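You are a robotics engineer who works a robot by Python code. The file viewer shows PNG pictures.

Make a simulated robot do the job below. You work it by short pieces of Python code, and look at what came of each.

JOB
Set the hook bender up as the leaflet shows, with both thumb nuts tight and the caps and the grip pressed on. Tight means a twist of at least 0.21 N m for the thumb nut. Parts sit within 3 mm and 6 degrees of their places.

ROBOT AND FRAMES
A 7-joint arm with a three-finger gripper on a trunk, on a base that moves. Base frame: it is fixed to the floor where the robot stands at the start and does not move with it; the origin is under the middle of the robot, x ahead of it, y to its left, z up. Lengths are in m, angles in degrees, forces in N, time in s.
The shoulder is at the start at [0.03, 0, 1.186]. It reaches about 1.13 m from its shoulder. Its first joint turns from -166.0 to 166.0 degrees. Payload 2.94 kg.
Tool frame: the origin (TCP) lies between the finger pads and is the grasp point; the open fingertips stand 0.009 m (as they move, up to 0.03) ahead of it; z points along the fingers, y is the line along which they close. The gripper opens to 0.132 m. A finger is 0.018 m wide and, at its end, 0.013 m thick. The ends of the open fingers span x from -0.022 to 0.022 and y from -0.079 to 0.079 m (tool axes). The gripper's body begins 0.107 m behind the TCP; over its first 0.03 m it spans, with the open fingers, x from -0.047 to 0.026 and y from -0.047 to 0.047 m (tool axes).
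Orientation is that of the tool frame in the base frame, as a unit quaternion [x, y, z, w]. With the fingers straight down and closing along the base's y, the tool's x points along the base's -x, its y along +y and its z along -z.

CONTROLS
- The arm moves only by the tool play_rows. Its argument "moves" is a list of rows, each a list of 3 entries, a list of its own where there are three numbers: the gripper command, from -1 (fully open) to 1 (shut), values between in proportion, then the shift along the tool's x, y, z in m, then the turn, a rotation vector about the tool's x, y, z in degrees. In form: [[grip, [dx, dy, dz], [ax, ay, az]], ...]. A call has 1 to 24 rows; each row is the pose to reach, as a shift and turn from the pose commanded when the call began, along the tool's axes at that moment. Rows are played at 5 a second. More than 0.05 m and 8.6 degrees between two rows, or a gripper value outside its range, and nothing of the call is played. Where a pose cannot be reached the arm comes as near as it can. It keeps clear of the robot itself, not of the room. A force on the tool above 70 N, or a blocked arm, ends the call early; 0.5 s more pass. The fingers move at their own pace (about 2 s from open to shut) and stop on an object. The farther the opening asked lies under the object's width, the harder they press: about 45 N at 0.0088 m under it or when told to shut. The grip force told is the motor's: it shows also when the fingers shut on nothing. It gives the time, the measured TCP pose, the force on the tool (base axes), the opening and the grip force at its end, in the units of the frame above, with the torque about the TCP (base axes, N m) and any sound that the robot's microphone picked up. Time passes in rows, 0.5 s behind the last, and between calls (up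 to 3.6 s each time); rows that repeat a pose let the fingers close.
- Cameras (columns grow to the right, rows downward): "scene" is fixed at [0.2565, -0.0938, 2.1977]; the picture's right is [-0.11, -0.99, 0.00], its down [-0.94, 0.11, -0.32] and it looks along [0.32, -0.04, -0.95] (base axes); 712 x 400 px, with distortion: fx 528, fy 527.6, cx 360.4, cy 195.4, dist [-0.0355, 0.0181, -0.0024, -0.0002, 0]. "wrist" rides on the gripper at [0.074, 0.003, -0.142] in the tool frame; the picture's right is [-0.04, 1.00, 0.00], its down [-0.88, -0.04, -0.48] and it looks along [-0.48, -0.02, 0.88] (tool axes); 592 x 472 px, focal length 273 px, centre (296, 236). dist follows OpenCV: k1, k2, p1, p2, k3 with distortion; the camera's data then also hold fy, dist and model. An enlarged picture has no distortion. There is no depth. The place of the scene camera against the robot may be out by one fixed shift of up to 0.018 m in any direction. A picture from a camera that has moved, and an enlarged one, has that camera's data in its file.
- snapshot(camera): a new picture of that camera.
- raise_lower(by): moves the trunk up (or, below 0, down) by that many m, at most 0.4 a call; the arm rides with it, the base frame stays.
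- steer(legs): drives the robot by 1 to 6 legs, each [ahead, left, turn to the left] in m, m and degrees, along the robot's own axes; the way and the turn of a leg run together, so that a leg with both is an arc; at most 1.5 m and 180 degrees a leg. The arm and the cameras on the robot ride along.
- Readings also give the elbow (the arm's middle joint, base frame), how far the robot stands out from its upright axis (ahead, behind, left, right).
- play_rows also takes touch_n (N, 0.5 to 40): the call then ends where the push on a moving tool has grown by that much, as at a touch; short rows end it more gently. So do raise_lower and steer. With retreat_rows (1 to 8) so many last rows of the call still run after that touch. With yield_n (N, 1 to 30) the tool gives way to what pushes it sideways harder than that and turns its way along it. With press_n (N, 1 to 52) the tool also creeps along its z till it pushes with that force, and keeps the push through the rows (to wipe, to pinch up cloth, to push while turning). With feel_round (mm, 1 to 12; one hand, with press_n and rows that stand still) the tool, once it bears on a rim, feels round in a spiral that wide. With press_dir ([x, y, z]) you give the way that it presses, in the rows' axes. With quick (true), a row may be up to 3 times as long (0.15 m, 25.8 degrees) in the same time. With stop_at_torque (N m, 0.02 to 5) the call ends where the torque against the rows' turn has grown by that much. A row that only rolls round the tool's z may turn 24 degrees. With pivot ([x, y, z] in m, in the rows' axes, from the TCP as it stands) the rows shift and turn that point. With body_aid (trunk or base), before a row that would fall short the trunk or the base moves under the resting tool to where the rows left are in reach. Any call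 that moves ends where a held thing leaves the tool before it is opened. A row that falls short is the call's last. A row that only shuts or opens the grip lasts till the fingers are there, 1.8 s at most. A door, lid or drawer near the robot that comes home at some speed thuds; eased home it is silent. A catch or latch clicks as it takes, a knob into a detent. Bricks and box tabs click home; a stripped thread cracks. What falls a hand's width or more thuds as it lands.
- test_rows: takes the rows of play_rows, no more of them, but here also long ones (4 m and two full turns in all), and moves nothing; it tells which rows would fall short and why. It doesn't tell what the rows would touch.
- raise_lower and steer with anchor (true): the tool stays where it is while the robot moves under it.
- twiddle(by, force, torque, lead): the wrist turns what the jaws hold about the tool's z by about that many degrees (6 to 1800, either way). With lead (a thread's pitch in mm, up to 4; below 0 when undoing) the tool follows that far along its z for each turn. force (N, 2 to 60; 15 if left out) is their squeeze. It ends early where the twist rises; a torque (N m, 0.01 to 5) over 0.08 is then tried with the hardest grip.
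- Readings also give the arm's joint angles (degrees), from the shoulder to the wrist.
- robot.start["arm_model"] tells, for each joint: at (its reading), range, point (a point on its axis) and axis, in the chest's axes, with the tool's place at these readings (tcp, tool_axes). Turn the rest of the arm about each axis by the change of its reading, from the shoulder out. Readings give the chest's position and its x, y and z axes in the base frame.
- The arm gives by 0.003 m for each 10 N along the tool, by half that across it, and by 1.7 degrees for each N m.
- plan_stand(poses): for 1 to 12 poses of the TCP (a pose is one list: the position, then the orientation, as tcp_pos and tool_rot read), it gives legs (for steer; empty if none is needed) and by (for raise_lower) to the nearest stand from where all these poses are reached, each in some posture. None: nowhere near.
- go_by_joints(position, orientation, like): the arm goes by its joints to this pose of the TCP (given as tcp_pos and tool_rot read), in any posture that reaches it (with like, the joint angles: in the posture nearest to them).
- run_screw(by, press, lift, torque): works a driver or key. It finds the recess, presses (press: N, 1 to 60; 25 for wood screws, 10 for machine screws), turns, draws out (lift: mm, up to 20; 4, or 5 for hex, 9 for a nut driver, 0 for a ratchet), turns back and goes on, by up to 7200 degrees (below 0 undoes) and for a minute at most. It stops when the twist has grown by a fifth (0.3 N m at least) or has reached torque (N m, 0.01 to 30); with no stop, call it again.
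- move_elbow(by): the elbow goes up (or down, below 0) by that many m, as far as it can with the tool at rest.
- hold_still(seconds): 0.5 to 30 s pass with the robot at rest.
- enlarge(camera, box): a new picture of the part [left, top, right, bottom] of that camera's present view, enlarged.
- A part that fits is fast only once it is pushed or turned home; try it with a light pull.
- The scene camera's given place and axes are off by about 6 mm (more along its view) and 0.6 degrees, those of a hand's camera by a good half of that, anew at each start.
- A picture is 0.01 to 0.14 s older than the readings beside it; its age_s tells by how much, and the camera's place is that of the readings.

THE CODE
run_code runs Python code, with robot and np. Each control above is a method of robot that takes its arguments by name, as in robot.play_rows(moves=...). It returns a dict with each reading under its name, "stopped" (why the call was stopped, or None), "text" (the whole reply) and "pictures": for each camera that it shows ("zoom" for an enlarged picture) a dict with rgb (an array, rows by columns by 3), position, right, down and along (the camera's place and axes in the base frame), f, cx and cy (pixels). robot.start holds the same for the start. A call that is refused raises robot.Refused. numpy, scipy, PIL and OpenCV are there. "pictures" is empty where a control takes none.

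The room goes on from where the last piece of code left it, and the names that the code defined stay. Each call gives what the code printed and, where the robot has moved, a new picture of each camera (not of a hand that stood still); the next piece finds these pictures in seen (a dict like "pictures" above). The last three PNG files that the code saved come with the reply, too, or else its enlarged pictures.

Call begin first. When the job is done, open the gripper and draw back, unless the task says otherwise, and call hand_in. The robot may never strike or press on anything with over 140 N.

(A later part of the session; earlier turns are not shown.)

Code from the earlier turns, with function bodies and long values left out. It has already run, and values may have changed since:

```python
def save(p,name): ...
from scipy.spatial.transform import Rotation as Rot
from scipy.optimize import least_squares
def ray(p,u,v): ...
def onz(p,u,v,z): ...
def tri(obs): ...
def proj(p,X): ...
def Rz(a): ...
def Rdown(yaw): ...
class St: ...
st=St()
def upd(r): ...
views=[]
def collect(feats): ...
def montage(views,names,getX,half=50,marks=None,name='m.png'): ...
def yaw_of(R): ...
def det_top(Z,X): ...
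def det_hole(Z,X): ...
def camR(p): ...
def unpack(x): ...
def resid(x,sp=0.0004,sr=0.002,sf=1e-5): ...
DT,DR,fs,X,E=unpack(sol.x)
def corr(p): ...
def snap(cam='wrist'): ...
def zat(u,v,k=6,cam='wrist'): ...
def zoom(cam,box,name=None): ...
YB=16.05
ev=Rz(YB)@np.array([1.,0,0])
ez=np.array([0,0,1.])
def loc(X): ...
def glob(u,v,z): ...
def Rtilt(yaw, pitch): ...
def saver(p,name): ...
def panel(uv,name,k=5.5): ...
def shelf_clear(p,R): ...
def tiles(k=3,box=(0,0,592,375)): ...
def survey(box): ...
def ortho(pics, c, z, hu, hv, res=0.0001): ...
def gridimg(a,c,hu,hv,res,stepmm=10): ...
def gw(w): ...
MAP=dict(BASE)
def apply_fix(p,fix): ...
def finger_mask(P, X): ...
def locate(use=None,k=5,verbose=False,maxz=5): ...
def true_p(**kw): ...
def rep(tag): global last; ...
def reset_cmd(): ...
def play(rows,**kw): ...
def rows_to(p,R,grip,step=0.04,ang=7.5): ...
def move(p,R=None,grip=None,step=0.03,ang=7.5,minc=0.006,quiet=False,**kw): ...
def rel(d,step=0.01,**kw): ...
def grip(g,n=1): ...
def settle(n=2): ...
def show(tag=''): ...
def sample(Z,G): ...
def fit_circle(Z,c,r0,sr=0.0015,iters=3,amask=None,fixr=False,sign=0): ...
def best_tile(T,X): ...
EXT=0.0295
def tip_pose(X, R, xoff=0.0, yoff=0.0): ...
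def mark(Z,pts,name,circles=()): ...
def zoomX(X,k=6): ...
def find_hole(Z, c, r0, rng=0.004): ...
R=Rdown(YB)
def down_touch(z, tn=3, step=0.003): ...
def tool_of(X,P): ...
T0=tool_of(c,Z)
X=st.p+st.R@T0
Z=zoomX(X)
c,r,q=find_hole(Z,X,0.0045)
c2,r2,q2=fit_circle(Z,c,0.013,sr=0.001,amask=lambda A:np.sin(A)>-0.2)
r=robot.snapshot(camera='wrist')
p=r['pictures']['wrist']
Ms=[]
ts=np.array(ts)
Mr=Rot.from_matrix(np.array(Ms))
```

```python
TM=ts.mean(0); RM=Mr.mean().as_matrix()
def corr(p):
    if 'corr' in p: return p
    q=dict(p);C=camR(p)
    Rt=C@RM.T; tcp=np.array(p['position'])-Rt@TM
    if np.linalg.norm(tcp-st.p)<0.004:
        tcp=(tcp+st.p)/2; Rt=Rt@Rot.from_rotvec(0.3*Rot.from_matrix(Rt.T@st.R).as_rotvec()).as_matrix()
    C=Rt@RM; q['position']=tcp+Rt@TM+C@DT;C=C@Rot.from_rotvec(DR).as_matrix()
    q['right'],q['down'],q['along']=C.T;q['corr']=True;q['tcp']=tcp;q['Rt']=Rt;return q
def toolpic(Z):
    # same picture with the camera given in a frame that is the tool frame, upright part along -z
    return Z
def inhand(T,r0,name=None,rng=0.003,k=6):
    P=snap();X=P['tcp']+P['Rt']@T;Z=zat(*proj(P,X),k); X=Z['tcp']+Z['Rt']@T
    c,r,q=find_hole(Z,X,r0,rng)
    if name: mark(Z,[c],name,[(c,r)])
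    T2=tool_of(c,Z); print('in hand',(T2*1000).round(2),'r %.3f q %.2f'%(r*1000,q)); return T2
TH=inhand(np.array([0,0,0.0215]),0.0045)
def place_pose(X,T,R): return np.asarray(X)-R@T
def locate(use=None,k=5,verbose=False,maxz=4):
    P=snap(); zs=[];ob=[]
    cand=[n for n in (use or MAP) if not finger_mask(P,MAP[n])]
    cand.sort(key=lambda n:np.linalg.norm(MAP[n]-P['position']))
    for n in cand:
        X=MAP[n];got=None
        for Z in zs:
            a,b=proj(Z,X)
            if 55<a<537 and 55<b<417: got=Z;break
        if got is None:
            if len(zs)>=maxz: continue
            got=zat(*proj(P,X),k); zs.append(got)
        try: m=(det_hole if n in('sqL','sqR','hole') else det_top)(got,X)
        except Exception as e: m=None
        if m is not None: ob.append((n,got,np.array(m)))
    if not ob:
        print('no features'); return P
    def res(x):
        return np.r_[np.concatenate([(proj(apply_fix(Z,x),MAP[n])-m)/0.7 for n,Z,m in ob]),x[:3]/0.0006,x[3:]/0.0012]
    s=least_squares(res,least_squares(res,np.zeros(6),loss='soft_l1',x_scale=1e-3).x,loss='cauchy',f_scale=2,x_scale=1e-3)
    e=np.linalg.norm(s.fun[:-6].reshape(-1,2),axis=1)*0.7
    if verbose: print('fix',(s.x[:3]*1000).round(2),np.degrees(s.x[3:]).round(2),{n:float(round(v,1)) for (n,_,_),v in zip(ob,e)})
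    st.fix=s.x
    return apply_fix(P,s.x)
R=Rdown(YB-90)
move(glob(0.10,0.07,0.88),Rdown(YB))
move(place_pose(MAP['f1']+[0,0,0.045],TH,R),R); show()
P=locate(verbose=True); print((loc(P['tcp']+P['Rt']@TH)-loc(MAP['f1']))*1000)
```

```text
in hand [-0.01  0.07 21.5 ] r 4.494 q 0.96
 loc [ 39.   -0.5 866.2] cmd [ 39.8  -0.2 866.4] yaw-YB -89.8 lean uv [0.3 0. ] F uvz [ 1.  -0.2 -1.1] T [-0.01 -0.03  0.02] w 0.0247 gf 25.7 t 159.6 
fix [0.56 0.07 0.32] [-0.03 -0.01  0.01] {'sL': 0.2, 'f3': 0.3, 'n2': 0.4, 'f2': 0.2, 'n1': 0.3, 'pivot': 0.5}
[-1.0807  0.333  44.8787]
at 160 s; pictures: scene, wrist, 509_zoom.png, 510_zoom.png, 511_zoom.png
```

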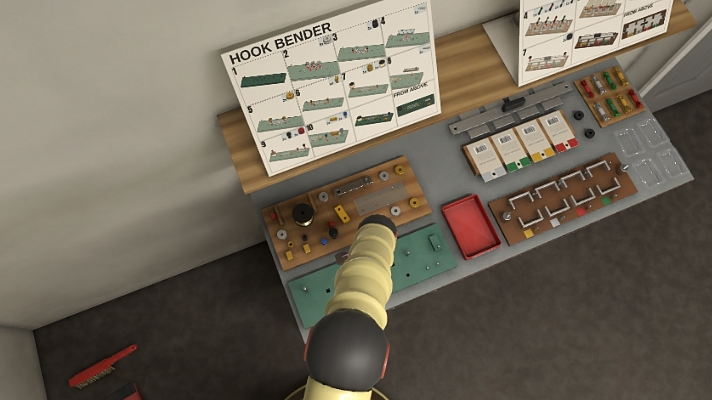

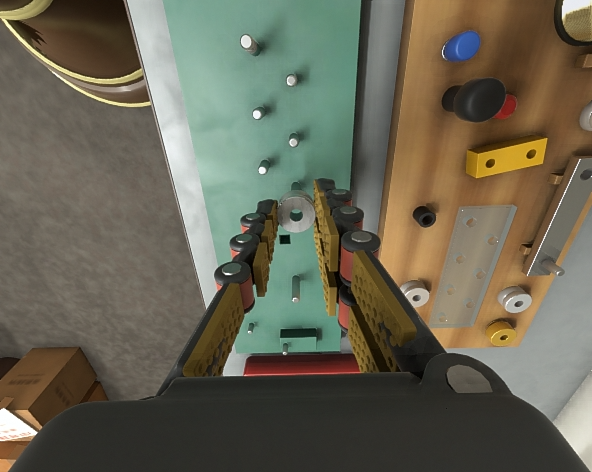

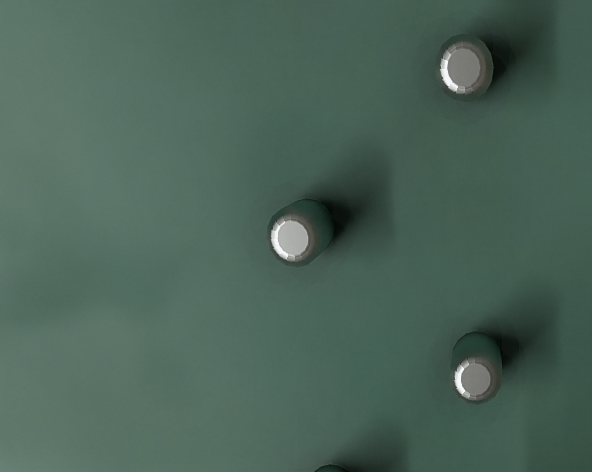

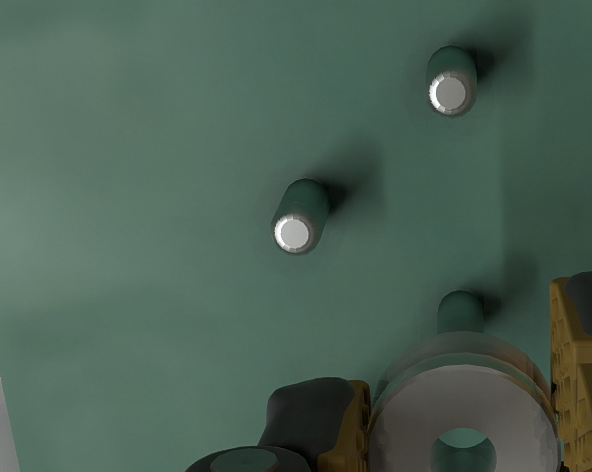

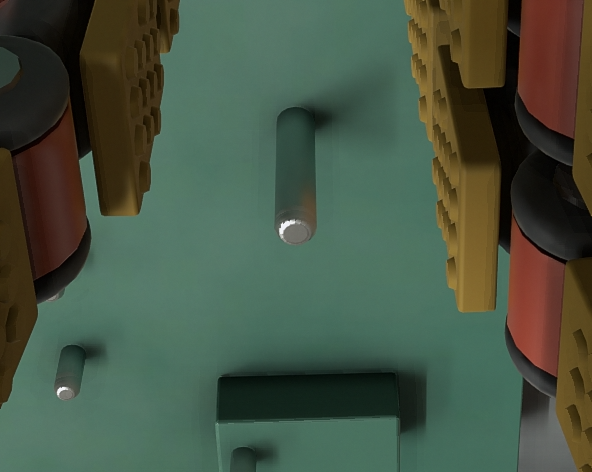

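```python
def where(T,ref,vis=True,verbose=False,use=None):
    P=locate(use=use,verbose=verbose) if vis else snap()
    e=(loc(P['tcp']+P['Rt']@T)-loc(ref)); print('  part rel. target (mm)',(e*1000).round(2)); return e
move(place_pose(MAP['f1']+[0,0,0.016],TH,R),R,step=0.01); show(); where(TH,MAP['f1'])
tgt=place_pose(np.r_[MAP['f1'][:2],0.7915],TH,R)
r=move(tgt,R,step=0.002,touch_n=4,quiet=True); show(); where(TH,MAP['f1'])
zoom('wrist',[226,140,366,252],'z1.png')
```

```text
loc [ 38.5   0.1 837.3] cmd [ 39.7  -0.1 837.4] yaw-YB -90.1 lean uv [0. 0.] F uvz [ 0.6  0.2 -0.3] T [ 0.02 -0.01 -0.01] w 0.0247 gf 25.3 t 160.5 
  part rel. target (mm) [-0.93  0.63 16.13]
 loc [ 40.   -0.5 813.6] cmd [ 39.9  -0.1 813.6] yaw-YB -90.1 lean uv [0. 0.] F uvz [-1.4 -0.2 -0.5] T [0. 0. 0.] w 0.0247 gf 25.4 t 163.9 STOP stopped in row 13: the force on the tool changed by as much 
  part rel. target (mm) [ 0.8  -0.1  -7.28]
at 164 s; pictures: scene, wrist, z1.png
```

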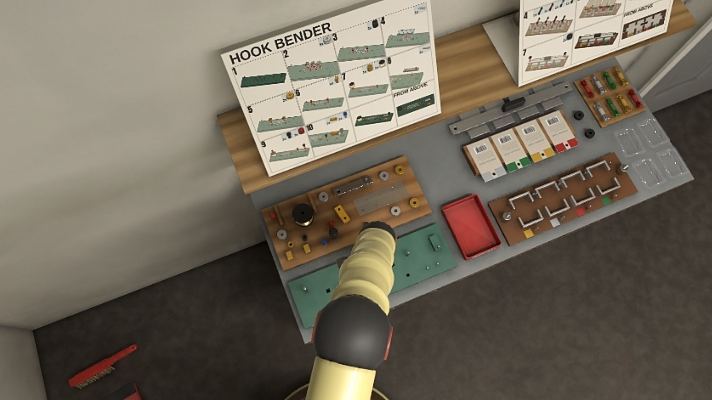

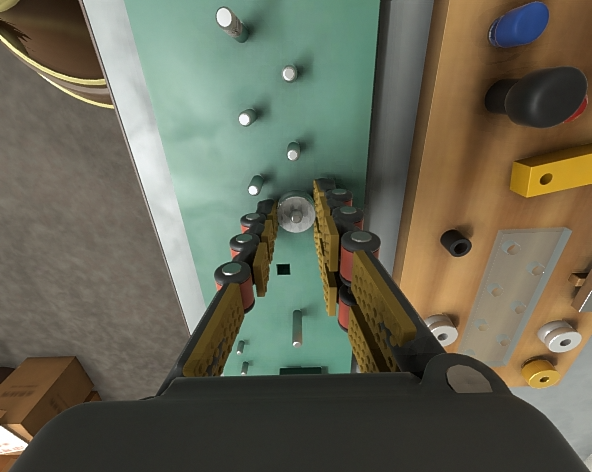

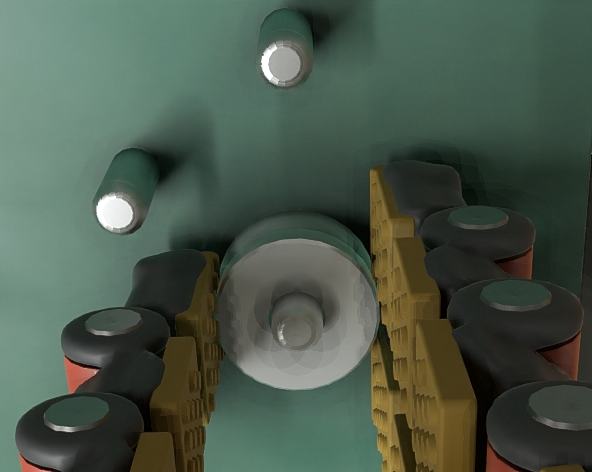

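```python
def release(w,up=0.05):
    grip(gw(w)); settle(1); rel([0,0,0.012],step=0.006); rel([0,0,up-0.012],step=0.025)
def look_hole(X,r0,name='z1.png',k=6,rng=0.004):
    Z=zoomX(X,k); c,r,q=find_hole(Z,X,r0,rng); mark(Z,[c],name,[(c,r)]); print('seen at',(loc(c)*1000).round(1),'r %.3f q %.2f'%(r*1000,q)); return c,Z
def pick(X,R,wopen,wgrip,depth,r0=0.0045,xoff=0,lift=0.035,back=0.0,look=True):
    # X: centre of the part's top; depth: fingertip centre below the top
    X=np.array(X,float)
    move(tip_pose(X+[0,0,0.014],R,xoff),R,grip=gw(wopen)); settle(1)
    if look:
        c,Z=look_hole(X,r0); 
        if np.linalg.norm(c-X)>0.0035: raise RuntimeError('not where expected')
        X=c
    r=move(tip_pose(X-[0,0,depth],R,xoff),R,step=0.004,touch_n=3,quiet=True); show('down')
    if r['stopped'] and tip_pose(X-[0,0,depth],R,xoff)[2]<st.p[2]-0.003: raise RuntimeError('touched early')
    grip(gw(wgrip)); settle(2); show('gripped')
    P=snap(); T=tool_of(X,P)
    rel(ez*lift-ev*back,step=0.01); show('lifted')
    return T
release(0.032,0.06)
R=Rdown(YB); move(glob(0.13,0.08,0.88),R)
T=pick(glob(0.1585,0.1205,0.792),R,0.036,0.019,0.008); print(T)
TH=inhand(T,0.0045,'z2.png')
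```

```text
seen at [158.8 120.9 792. ] r 4.473 q 0.98
down loc [159.1 120.  813.2] cmd [158.9 120.8 813.4] yaw-YB 0.0 lean uv [ 0.1 -0.1] F uvz [-0.6 -0.8  0.5] T [ 0.01 -0.01 -0.02] w 0.0361 gf 0.1 t 173.4 
gripped loc [159.5 121.3 815.1] cmd [158.9 120.8 813.4] yaw-YB 0.0 lean uv [0.  0.3] F uvz [-0.  -1.5  4.1] T [-0.06 -0.01 -0.01] w 0.0246 gf 24.6 t 174.9 
lifted loc [160.3 121.3 848.1] cmd [159.1 120.8 848.4] yaw-YB 0.0 lean uv [0.  0.3] F uvz [ 0.3  0.4 -0.2] T [ 0.03  0.03 -0.01] w 0.0246 gf 24.6 t 176.1 
[0.0011 0.0013 0.0234]
in hand [-0.57  0.44 23.41] r 4.513 q 0.98
at 176 s; pictures: scene, wrist, z1.png, z2.png
```

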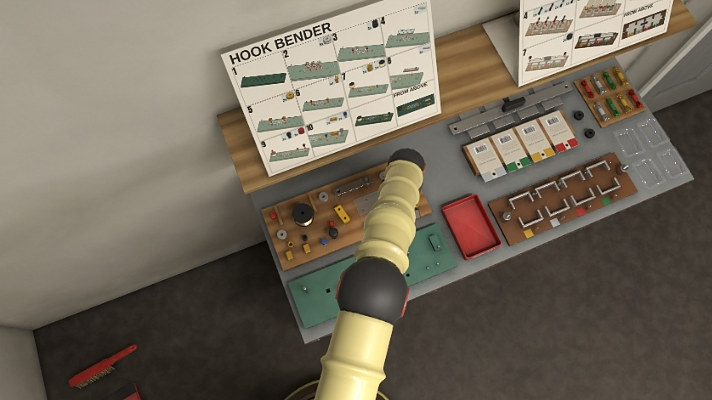

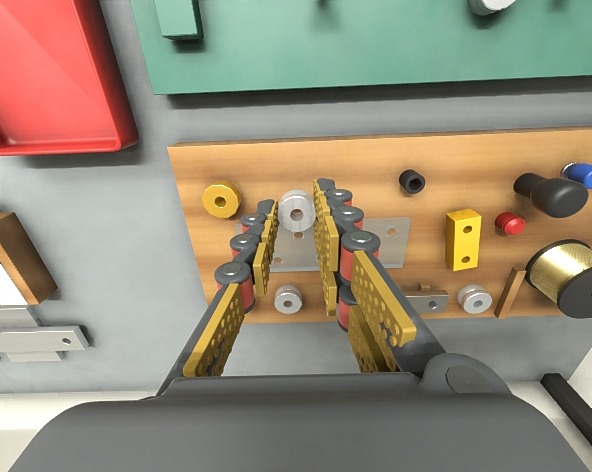

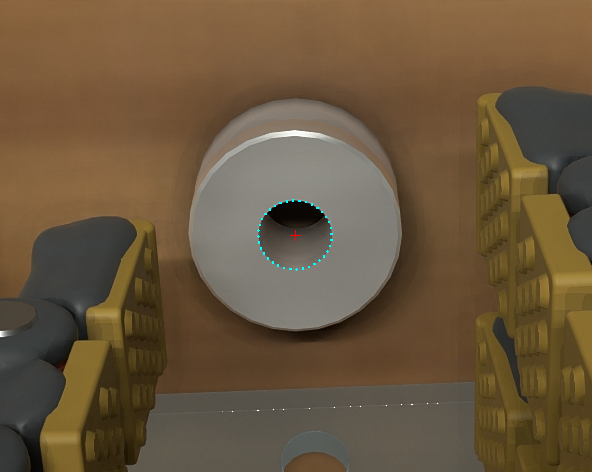

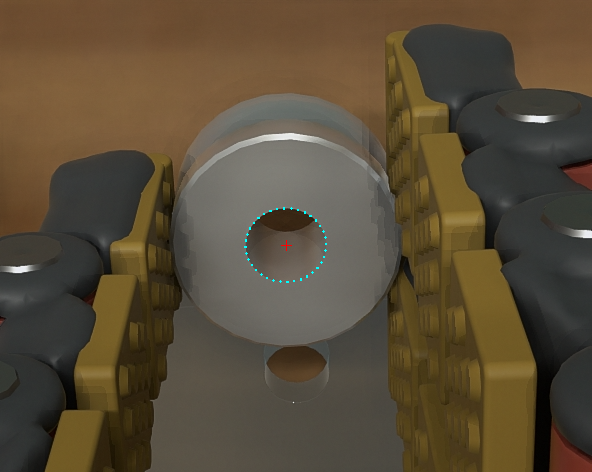

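```python
def inhand(T,r0,name=None,rng=0.003,k=6,depth=True):
    P=snap();X=P['tcp']+P['Rt']@T;Z=zat(*proj(P,X),k); X=Z['tcp']+Z['Rt']@T
    c,r,q=find_hole(Z,X,r0,rng)
    if name: mark(Z,[c],name,[(c,r)])
    if depth: c=Z['position']+(c-Z['position'])*(1+0.6*(r0/r-1))
    T2=tool_of(c,Z); print('in hand',(T2*1000).round(2),'r %.3f q %.2f'%(r*1000,q)); return T2
def place(pin,T,R,h,zfinal,tn=4,tries=4,eng=0.004):
    # T: part's top centre in the tool, h: part's height, zfinal: z of the part's top to go to
    move(place_pose(pin+[0,0,h+0.018],T,R),R,step=0.02)
    move(place_pose(pin+[0,0,h+0.008],T,R),R,step=0.01)
    for i in range(tries):
        move(place_pose(pin+[0,0,h+0.003],T,R),R,step=0.01)
        r=move(place_pose(np.r_[pin[:2],zfinal],T,R),R,step=0.002,touch_n=tn,quiet=True); show('try %d'%i)
        top=(st.p+st.R@T)[2]
        if top-h<pin[2]-eng: break
        where(T,pin)
        rel([0,0,0.004])
    else: raise RuntimeError('did not go on')
    print('top z %.1f'%(top*1000)); return top
R=Rdown(YB-90)
move(glob(0.08,0.07,0.88),Rdown(YB)); move(place_pose(MAP['f2']+[0,0,0.06],TH,R),R)
place(MAP['f2'],TH,R,0.012,0.7915); zoom('wrist',[226,140,366,252],'z1.png')
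```

```text
try 0 loc [ -0.6   1.  835.9] cmd [ -0.6  -0.3 835.9] yaw-YB -90.4 lean uv [ 0.1 -0.1] F uvz [-0.2  0.7 -0.7] T [ 0.03  0.   -0.03] w 0.0246 gf 24.6 t 184.5 STOP stopped in row 4: the force on the tool changed by as much a
  part rel. target (mm) [ 0.    1.77 12.02]
try 1 loc [ -0.7   2.1 834.5] cmd [ -0.6  -0.4 834.5] yaw-YB -90.0 lean uv [ 0.  -0.3] F uvz [ 0.1 -0.9 -0.7] T [-0.01 -0.02 -0.03] w 0.0246 gf 24.7 t 187.2 STOP stopped in row 4: the force on the tool changed by as much a
  part rel. target (mm) [ 0.27  2.06 12.05]
try 2 loc [ -0.3  -0.7 828.8] cmd [ -0.6  -0.4 828.8] yaw-YB -89.8 lean uv [-0.2  0.1] F uvz [ 0.8 -0.3 -0.6] T [-0.01  0.02 -0.01] w 0.0246 gf 24.3 t 189.8 STOP stopped in row 6: the force on the tool changed by as much a
top z 805.4
at 190 s; pictures: scene, wrist, z1.png
```

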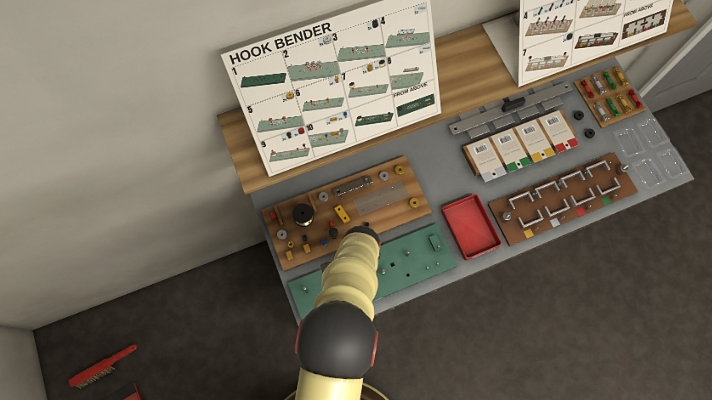

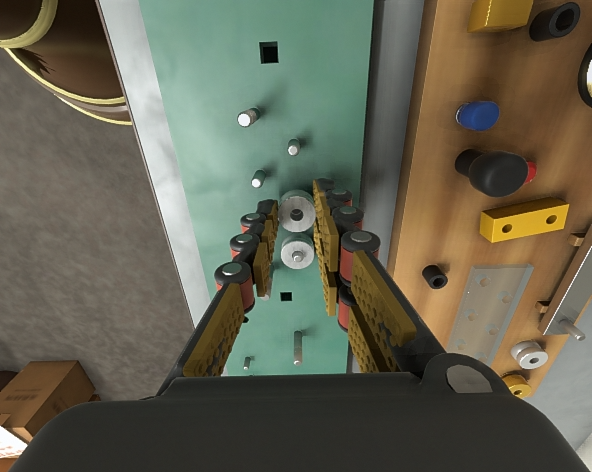

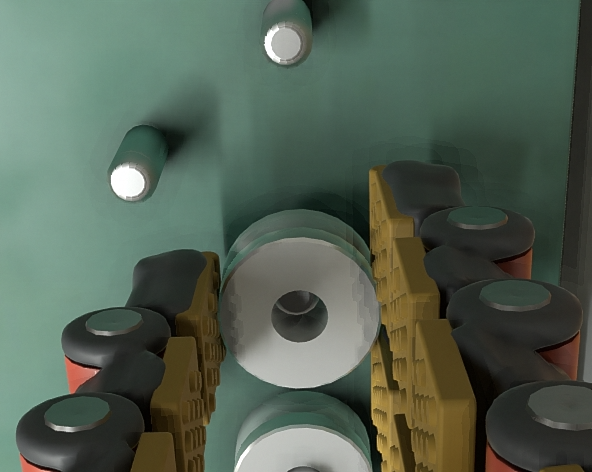

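```python
def seat(pin,T,R,zfinal,tn=8,n=4,tol=0.0015):
    for i in range(n):
        top=(st.p+st.R@T)[2]
        if top<zfinal+tol: break
        r=move(place_pose(np.r_[pin[:2],zfinal],T,R),R,step=0.002,touch_n=tn,quiet=True); show('seat')
    top=(st.p+st.R@T)[2]; print('top z %.1f'%(top*1000)); return top
seat(MAP['f2'],TH,R,0.792); zoom('wrist',[226,140,366,252],'z1.png')
```

```text
seat loc [  0.4  -0.3 816.8] cmd [ -0.6  -0.4 815.4] yaw-YB -89.8 lean uv [-0.   0.3] F uvz [ 3.  -2.7 -0.5] T [-0.13  0.05  0.  ] w 0.0246 gf 24.6 t 191.7 
top z 793.4
at 192 s; pictures: scene, wrist, z1.png
```

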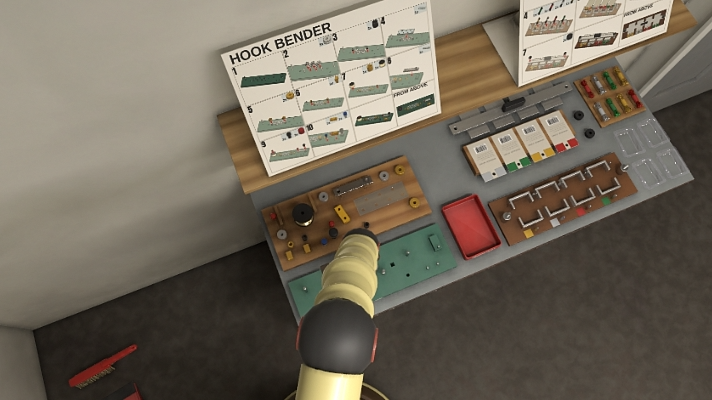

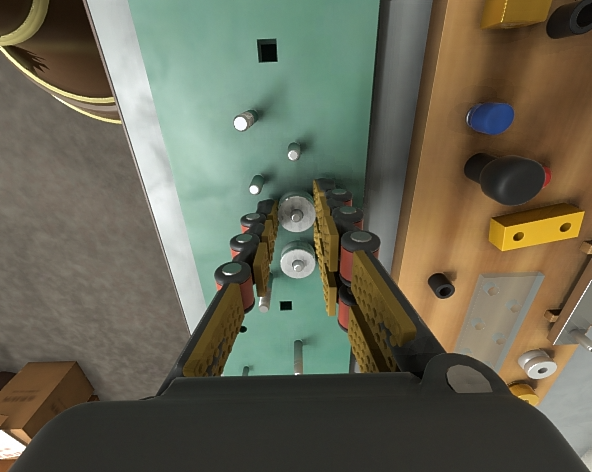

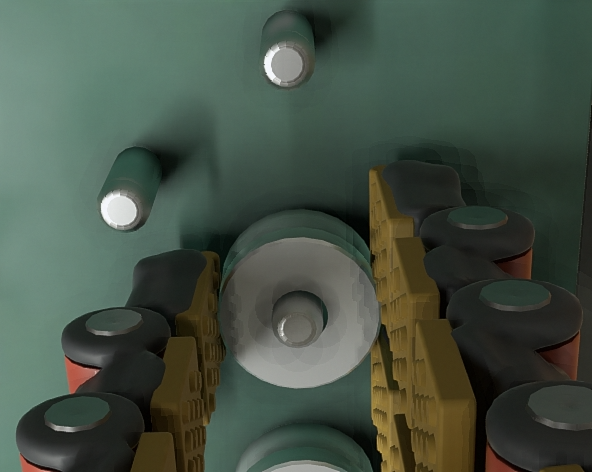

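```python
def pick(X,R,wopen,wgrip,depth,r0=0.0045,xoff=0,lift=0.035,back=0.0,look=True,hov=0.016,tol=0.0035):
    X=np.array(X,float)
    def gp(X): return tip_pose(X-ez*depth/2+R[:,2]*(depth/2/abs(R[2,2])),R,xoff)
    move(gp(X)+ez*(depth+hov),R,grip=gw(wopen)); settle(1)
    if look:
        c,Z=look_hole(X,r0); 
        if np.linalg.norm(c-X)>tol: raise RuntimeError('not where expected')
        X=c
    r=move(gp(X),R,step=0.004,touch_n=3,quiet=True); show('down')
    if r['stopped'] and gp(X)[2]<st.p[2]-0.003: raise RuntimeError('touched early')
    grip(gw(wgrip)); settle(2); show('gripped')
    P=snap(); T=tool_of(X,P)
    rel(ez*lift-ev*back,step=0.01); show('lifted')
    return T
release(0.032,0.07)
R=Rtilt(YB,9); move(glob(-0.05,0.04,0.90),Rdown(YB-30)); move(tip_pose(glob(-0.1555,0.165,0.86),R),R,grip=gw(0.036)); show(); print(shelf_clear(st.p,st.R))
X=glob(-0.1555,0.1765,0.792); c,Z=look_hole(X,0.0045)
print(shelf_clear(tip_pose(X,R),R))
```

```text
Traceback (most recent call last):
  File "code38", line 17, in <module>
    R=Rtilt(YB,9); move(glob(-0.05,0.04,0.90),Rdown(YB-30)); move(tip_pose(glob(-0.1555,0.165,0.86),R),R,grip=gw(0.036)); show(); print(shelf_clear(st.p,st.R))
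                                                             ~~~~^^^^^^^^^^^^^^^^^^^^^^^^^^^^^^^^^^^^^^^^^^^^^^^^^^^^^^^
  File "code28", line 35, in move
    if c<minc: raise RuntimeError('shelf clearance %.4f'%c)
               ^^^^^^^^^^^^^^^^^^^^^^^^^^^^^^^^^^^^^^^^^^^^
RuntimeError: shelf clearance 0.0011
at 197 s; pictures: scene, wrist
```

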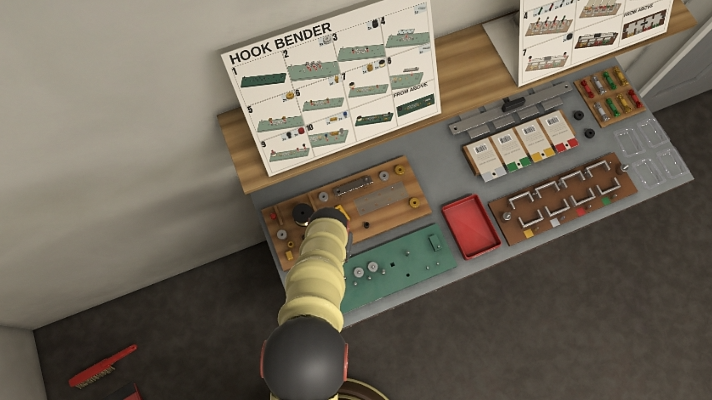

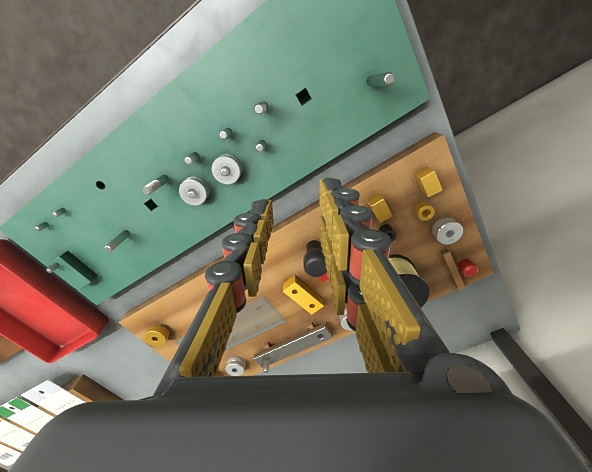

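```python
move(tip_pose(glob(-0.1555,0.12,0.85),R),R,grip=gw(0.036)); move(tip_pose(glob(-0.1555,0.172,0.822),R),R,step=0.015); show(); print(shelf_clear(st.p,st.R))
X=glob(-0.1555,0.1765,0.792)
T=pick(X,R,0.036,0.019,0.0068,lift=0.04,back=0.0); TH=inhand(T,0.004494,'z2.png')
```

```text
loc [-155.3  167.4  851.4] cmd [-155.5  167.4  851.2] yaw-YB -0.0 lean uv [0.1 9.1] F uvz [-0.5  0.4  0.5] T [ 0.    0.   -0.01] w 0.0355 gf 0.1 t 200.5 
0.031952138467714206
seen at [-155.5  176.9  792. ] r 4.515 q 0.98
down loc [-155.2  172.2  815.6] cmd [-155.4  172.7  814.5] yaw-YB -0.0 lean uv [0.1 9.2] F uvz [-0.3 -0.  -0.2] T [0.01 0.01 0.04] w 0.0355 gf 0.0 t 203.2 
gripped loc [-155.2  172.   815.8] cmd [-155.4  172.7  814.5] yaw-YB -0.0 lean uv [0.1 9.1] F uvz [ 0.  -0.3  0.5] T [0.04 0.03 0.05] w 0.0254 gf 23.2 t 204.6 
lifted loc [-153.1  172.2  853.6] cmd [-155.2  172.7  854.4] yaw-YB -0.0 lean uv [0.1 9.1] F uvz [-0.3  0.6  0.3] T [ 0.    0.02 -0.03] w 0.0254 gf 23.9 t 206.1 
in hand [-0.5   0.47 23.09] r 4.539 q 0.82
at 206 s; pictures: scene, wrist, z1.png, z2.png
```

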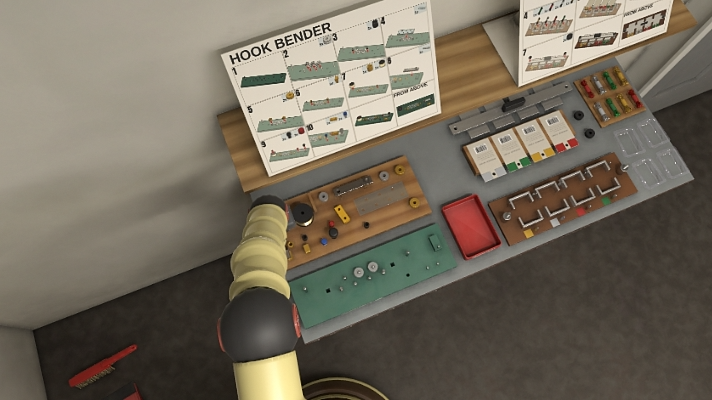

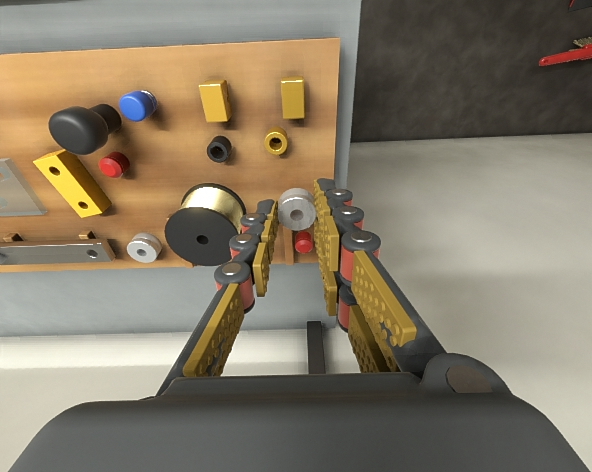

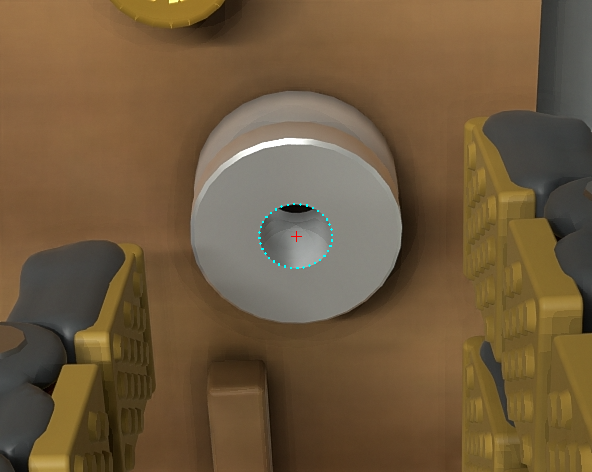

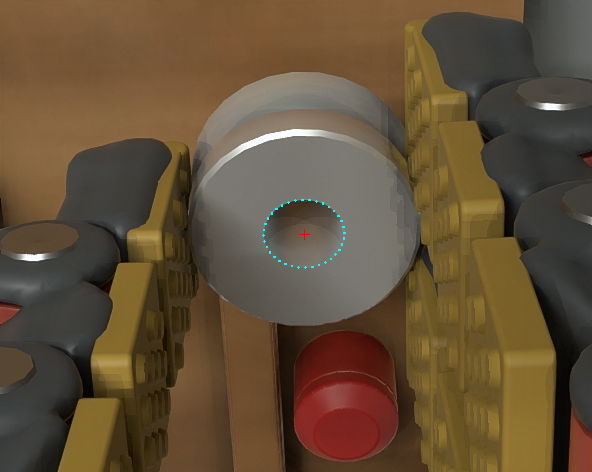

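```python
def setdown(X,T,R,wopen,up=0.03):
    # X: where the part's top centre should end
    move(place_pose(X+ez*0.02,T,R),R,step=0.02)
    move(place_pose(X+ez*0.005,T,R),R,step=0.01)
    r=move(place_pose(X-ez*0.003,T,R),R,step=0.0015,touch_n=2.5,quiet=True); show('set')
    c=st.p+st.R@T
    grip(gw(wopen)); settle(1); rel(-st.Rc[:,2]*up,step=0.008); return c
SP=glob(0.135,0.112,0.792)
move(tip_pose(glob(-0.1555,0.11,0.86),R),R); move(tip_pose(glob(0.135,0.11,0.86),R),R)
c=setdown(SP,TH,R,0.036); print(loc(c))
R=Rdown(YB); T=pick(np.r_[c[:2],0.792],R,0.036,0.019,0.008); TH=inhand(T,0.004494,'z2.png')
```

```text
set loc [135.7 106.8 814.8] cmd [135.5 107.8 814.8] yaw-YB -0.0 lean uv [0. 9.] F uvz [-1.2  0.4 -0.3] T [-0.01  0.   -0.01] w 0.0254 gf 23.3 t 214.0 STOP stopped in row 5: the force on the tool changed by as much a
[0.1353 0.111  0.7921]
seen at [135.6 111.8 792. ] r 4.511 q 1.00
down loc [134.1 111.3 812.9] cmd [135.4 111.7 813.3] yaw-YB -0.1 lean uv [-0.4 -0.1] F uvz [-0.2 -0.6  0.3] T [-0.01  0.01 -0.01] w 0.0362 gf 0.0 t 220.5 
gripped loc [134.  111.4 812.9] cmd [135.4 111.7 813.3] yaw-YB -0.1 lean uv [-0.  -0.3] F uvz [ 0.4 -1.1  0.4] T [ 0.01 -0.01 -0.02] w 0.0257 gf 25.3 t 222.3 
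lifted loc [135.9 114.5 848.9] cmd [135.5 112.  848.5] yaw-YB -0.1 lean uv [-0.  -0.3] F uvz [-0.9 -0.3 -0.8] T [ 0.    0.02 -0.02] w 0.0257 gf 24.9 t 223.5 
in hand [ 1.    0.45 20.97] r 4.502 q 0.98
at 224 s; pictures: scene, wrist, z1.png, z2.png
```

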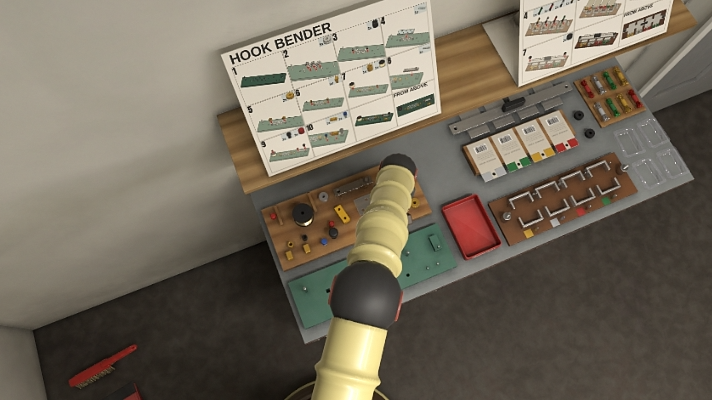

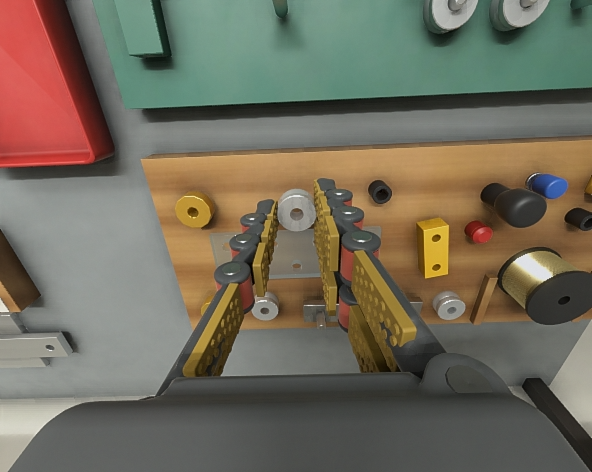

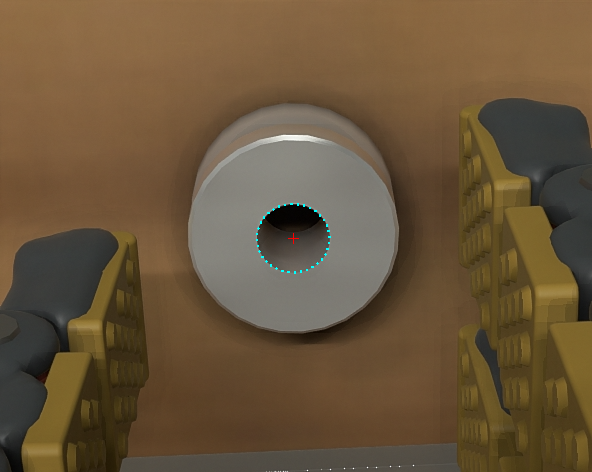

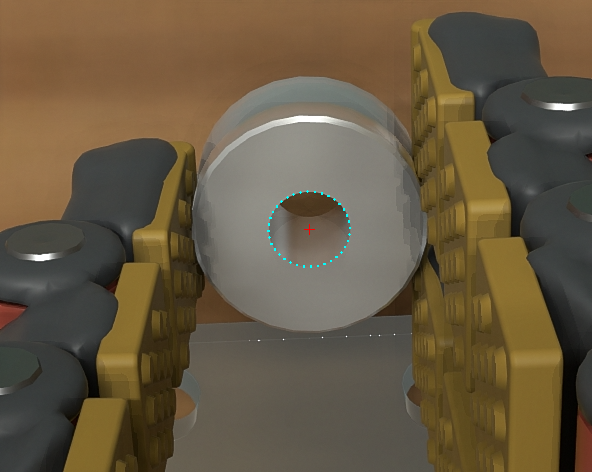

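```python
R=Rdown(YB-90)
move(glob(0.08,0.07,0.89),Rdown(YB)); move(place_pose(MAP['f3']+[0,0,0.065],TH,R),R)
TH=inhand(TH,0.004494)
place(MAP['f3'],TH,R,0.012,0.7915); seat(MAP['f3'],TH,R,0.792); zoom('wrist',[226,140,366,252],'z1.png')
```

```text
in hand [ 0.45  0.46 22.05] r 4.445 q 0.79
try 0 loc [-39.4   1.5 834.2] cmd [-39.6  -0.3 834.2] yaw-YB -90.4 lean uv [0.2 0.1] F uvz [-0.2 -0.  -0.5] T [-0.03 -0.01  0.01] w 0.0257 gf 24.9 t 233.2 STOP stopped in row 4: the force on the tool changed by as much a
  part rel. target (mm) [ 0.27  1.71 11.51]
try 1 loc [-38.5  -0.3 813.9] cmd [-39.4  -0.4 813.6] yaw-YB -89.8 lean uv [0.1 0.1] F uvz [ 0.7 -0.6  0.2] T [-0.04  0.    0.01] w 0.025 gf 24.4 t 238.0 
top z 791.8
top z 791.8
at 238 s; pictures: scene, wrist, z1.png
```

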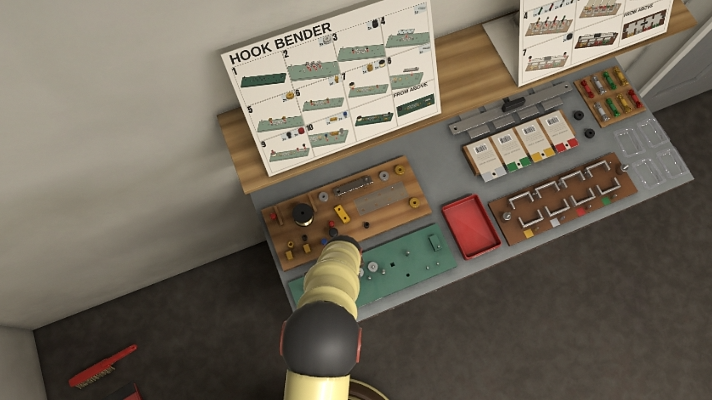

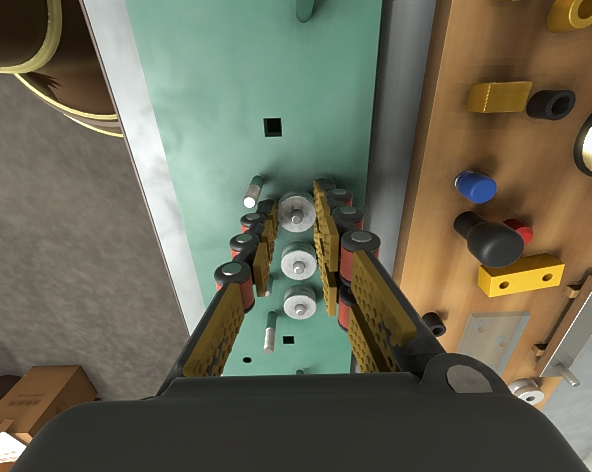

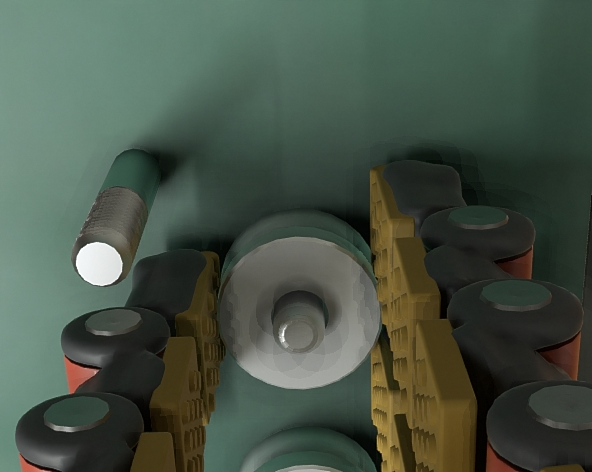

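```python
release(0.031,0.07)
R=Rtilt(YB,16.5); move(glob(0.06,0.04,0.90),Rdown(YB-30)); move(tip_pose(glob(0.171,0.14,0.84),R),R,grip=gw(0.035)); 
move(tip_pose(glob(0.171,0.215,0.815),R),R,step=0.015); show(); print(shelf_clear(st.p,st.R))
X=glob(0.1715,0.2295,0.792); c,Z=look_hole(X,0.0045)
print(shelf_clear(tip_pose(X,R),R))
zoom('scene',[320,120,460,230],'z2.png')
```

```text
loc [172.5 207.4 841.8] cmd [171.2 206.7 843. ] yaw-YB -0.1 lean uv [ 0.1 16.2] F uvz [ 1.2 -1.2  0.3] T [0. 0. 0.] w 0.0346 gf 0.1 t 247.7 
0.023414435920675908
seen at [170.8 229.9 792. ] r 4.496 q 1.00
0.015663963484770532
at 248 s; pictures: scene, wrist, z1.png, z2.png
```

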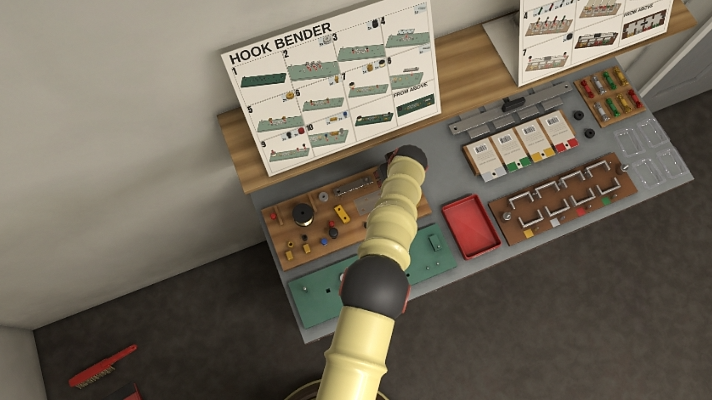

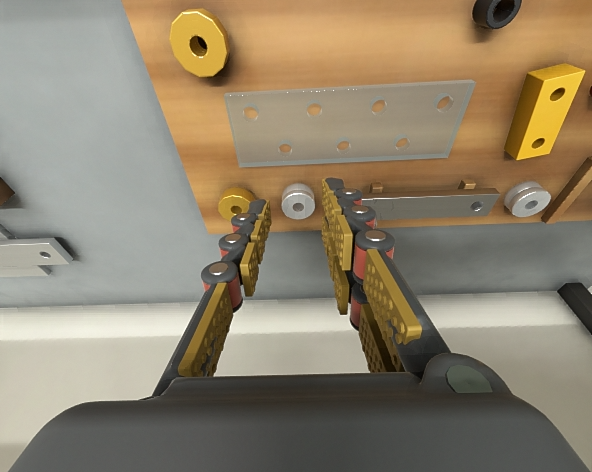

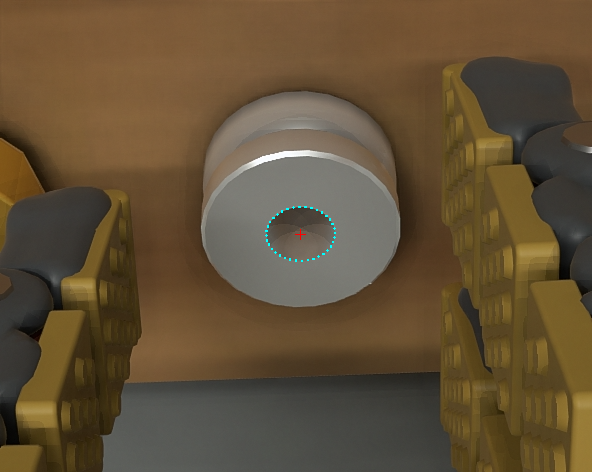

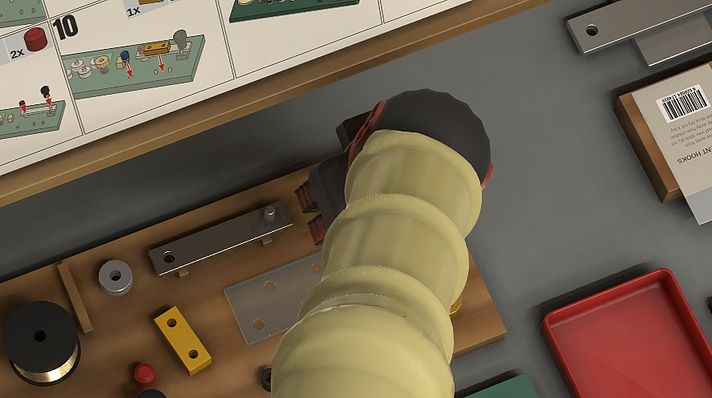

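```python
def pick_touch(X,R,wopen,wgrip,h,r0=0.0045,xoff=0.001,yoff=0,lift=0.02,look=True,tol=0.0035,zb=0.780):
    # leaning pick: go down till the low finger corner touches the board
    X=np.array(X,float); s=abs(R[2,0]); depth=h-0.022*s
    def gp(X): return tip_pose(X-ez*depth/2+R[:,2]*(depth/2/abs(R[2,2])),R,xoff,yoff)
    move(gp(X)+ez*(h+0.006),R,grip=gw(wopen),step=0.01); settle(1)
    if look:
        c,Z=look_hole(X,r0); 
        if np.linalg.norm(c-X)>tol: raise RuntimeError('not where expected')
        X=c
    r=move(gp(X)-ez*0.003,R,step=0.002,touch_n=2.5,quiet=True); show('down'); print('above expected by %.1f'%((st.p[2]-gp(X)[2])*1000))
    if st.p[2]>gp(X)[2]+0.003: raise RuntimeError('touched early')
    grip(gw(wgrip)); settle(2); show('gripped')
    P=snap(); T=tool_of(X,P)
    rel(ez*lift,step=0.005); show('lifted')
    return T
T=pick_touch(c,R,0.035,0.020,0.012,yoff=-0.0005); TH=inhand(T,0.004494,'z2.png')
```

```text
seen at [170.4 230.7 792. ] r 4.515 q 1.00
down loc [170.2 224.3 816. ] cmd [170.  223.9 816. ] yaw-YB -0.1 lean uv [ 0.  16.3] F uvz [-0.8 -0.7  1.8] T [ 0.04  0.04 -0.01] w 0.0346 gf 0.0 t 252.5 STOP stopped in row 11: the force on the tool changed by as much 
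above expected by 1.2
gripped loc [170.3 223.8 814.5] cmd [170.  223.9 816. ] yaw-YB -0.1 lean uv [ 0.  16.2] F uvz [-0.3  1.1  0.3] T [-0.01 -0.02 -0.01] w 0.0255 gf 21.3 t 253.9 
lifted loc [172.  222.8 835.3] cmd [170.3 223.8 835.6] yaw-YB -0.1 lean uv [ 0.  16.2] F uvz [-1.2 -0.4 -0.4] T [-0.01  0.02 -0.01] w 0.0247 gf 19.0 t 255.4 
in hand [-1.33  0.57 23.17] r 4.518 q 0.96
at 255 s; pictures: scene, wrist, z1.png, z2.png
```

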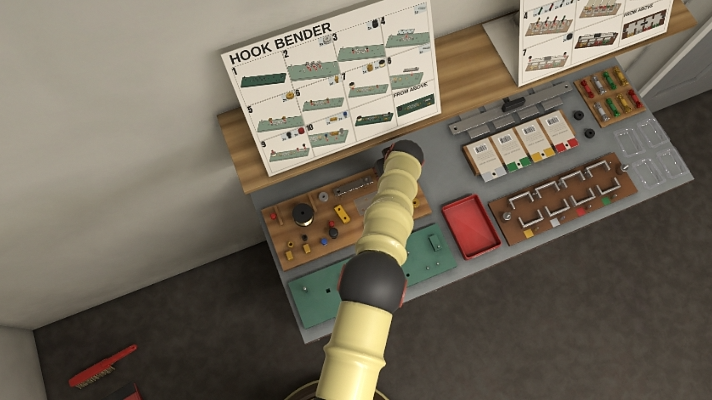

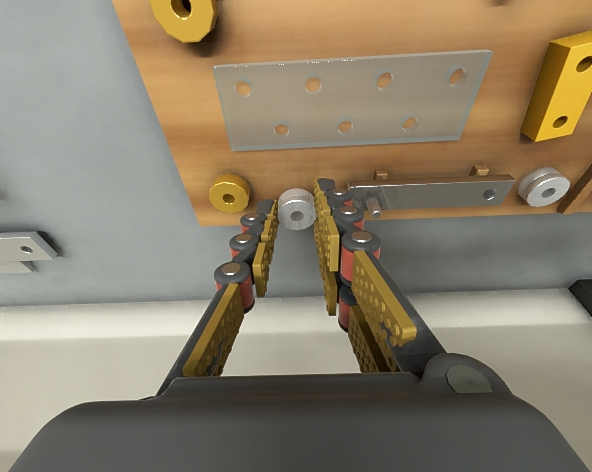

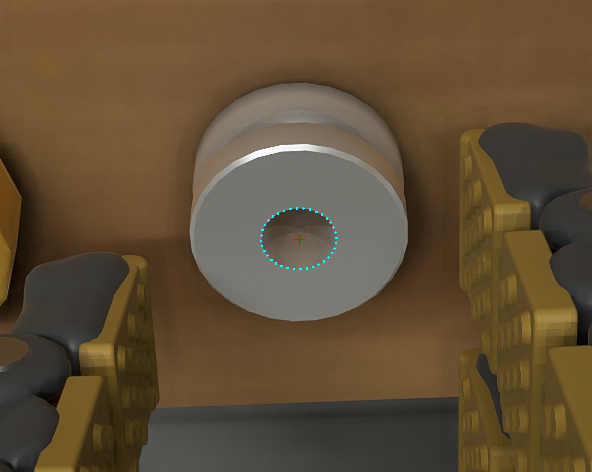

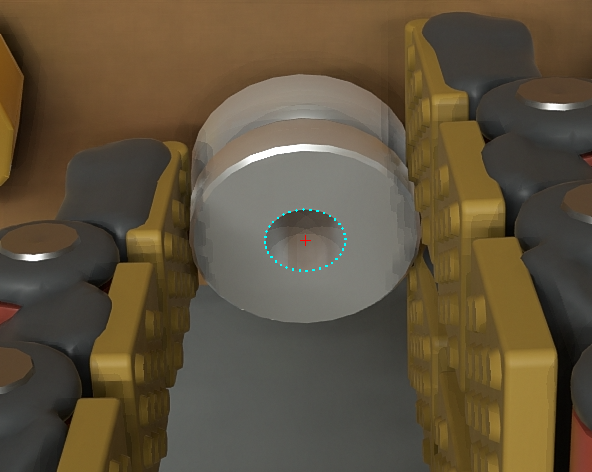

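```python
move(tip_pose(glob(0.15,0.13,0.82),R),R,step=0.015)
c=setdown(SP,TH,R,0.036); print(loc(c))
R=Rdown(YB); T=pick(np.r_[c[:2],0.792],R,0.036,0.019,0.007); TH=inhand(T,0.004494,'z2.png')
R=Rdown(YB+90)
move(glob(0.08,0.05,0.89),Rdown(YB)); move(place_pose(MAP['n1']+[0,0,0.065],TH,R),R)
zf=0.780+0.0145+EXT-TH[2]; print(zf)
place(MAP['n1'],TH,R,0.012,zf); seat(MAP['n1'],TH,R,zf); zoom('wrist',[226,140,366,252],'z1.png')
```

```text
set loc [135.9 103.9 814.8] cmd [135.6 104.2 814.8] yaw-YB -0.1 lean uv [ 0.  16.2] F uvz [-0.1  0.2 -0.2] T [-0.02 -0.03  0.  ] w 0.0247 gf 18.7 t 260.6 STOP stopped in row 5: the force on the tool changed by as much a
[0.1353 0.1117 0.7929]
seen at [134.5 111.7 792. ] r 4.484 q 1.00
down loc [133.4 112.2 816. ] cmd [134.4 111.8 814.9] yaw-YB -0.1 lean uv [-0.1  0. ] F uvz [-0.   0.2 -0.4] T [0.   0.01 0.01] w 0.0357 gf 0.0 t 266.6 
gripped loc [134.9 111.3 813.3] cmd [134.4 111.8 814.9] yaw-YB -0.1 lean uv [-0.1 -0.1] F uvz [-0.5 -0.7  0.3] T [-0.02 -0.04  0.01] w 0.0247 gf 25.6 t 268.3 
lifted loc [133.7 112.  849.8] cmd [134.3 111.8 849.9] yaw-YB -0.1 lean uv [-0.1 -0.1] F uvz [ 0.4  0.2 -0.6] T [ 0.    0.02 -0.02] w 0.0247 gf 25.5 t 269.6 
in hand [ 0.82  0.56 21.57] r 4.476 q 0.99
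0.8024283173936227
try 0 loc [ 19.8 -24.  823.7] cmd [ 19.2 -24.3 824. ] yaw-YB 90.4 lean uv [0.  0.2] F uvz [-0.1 -1.2 -1.1] T [-0.02  0.    0.01] w 0.0247 gf 24.8 t 278.7 
top z 802.1
top z 802.1
at 279 s; pictures: scene, wrist, z2.png, z1.png
```

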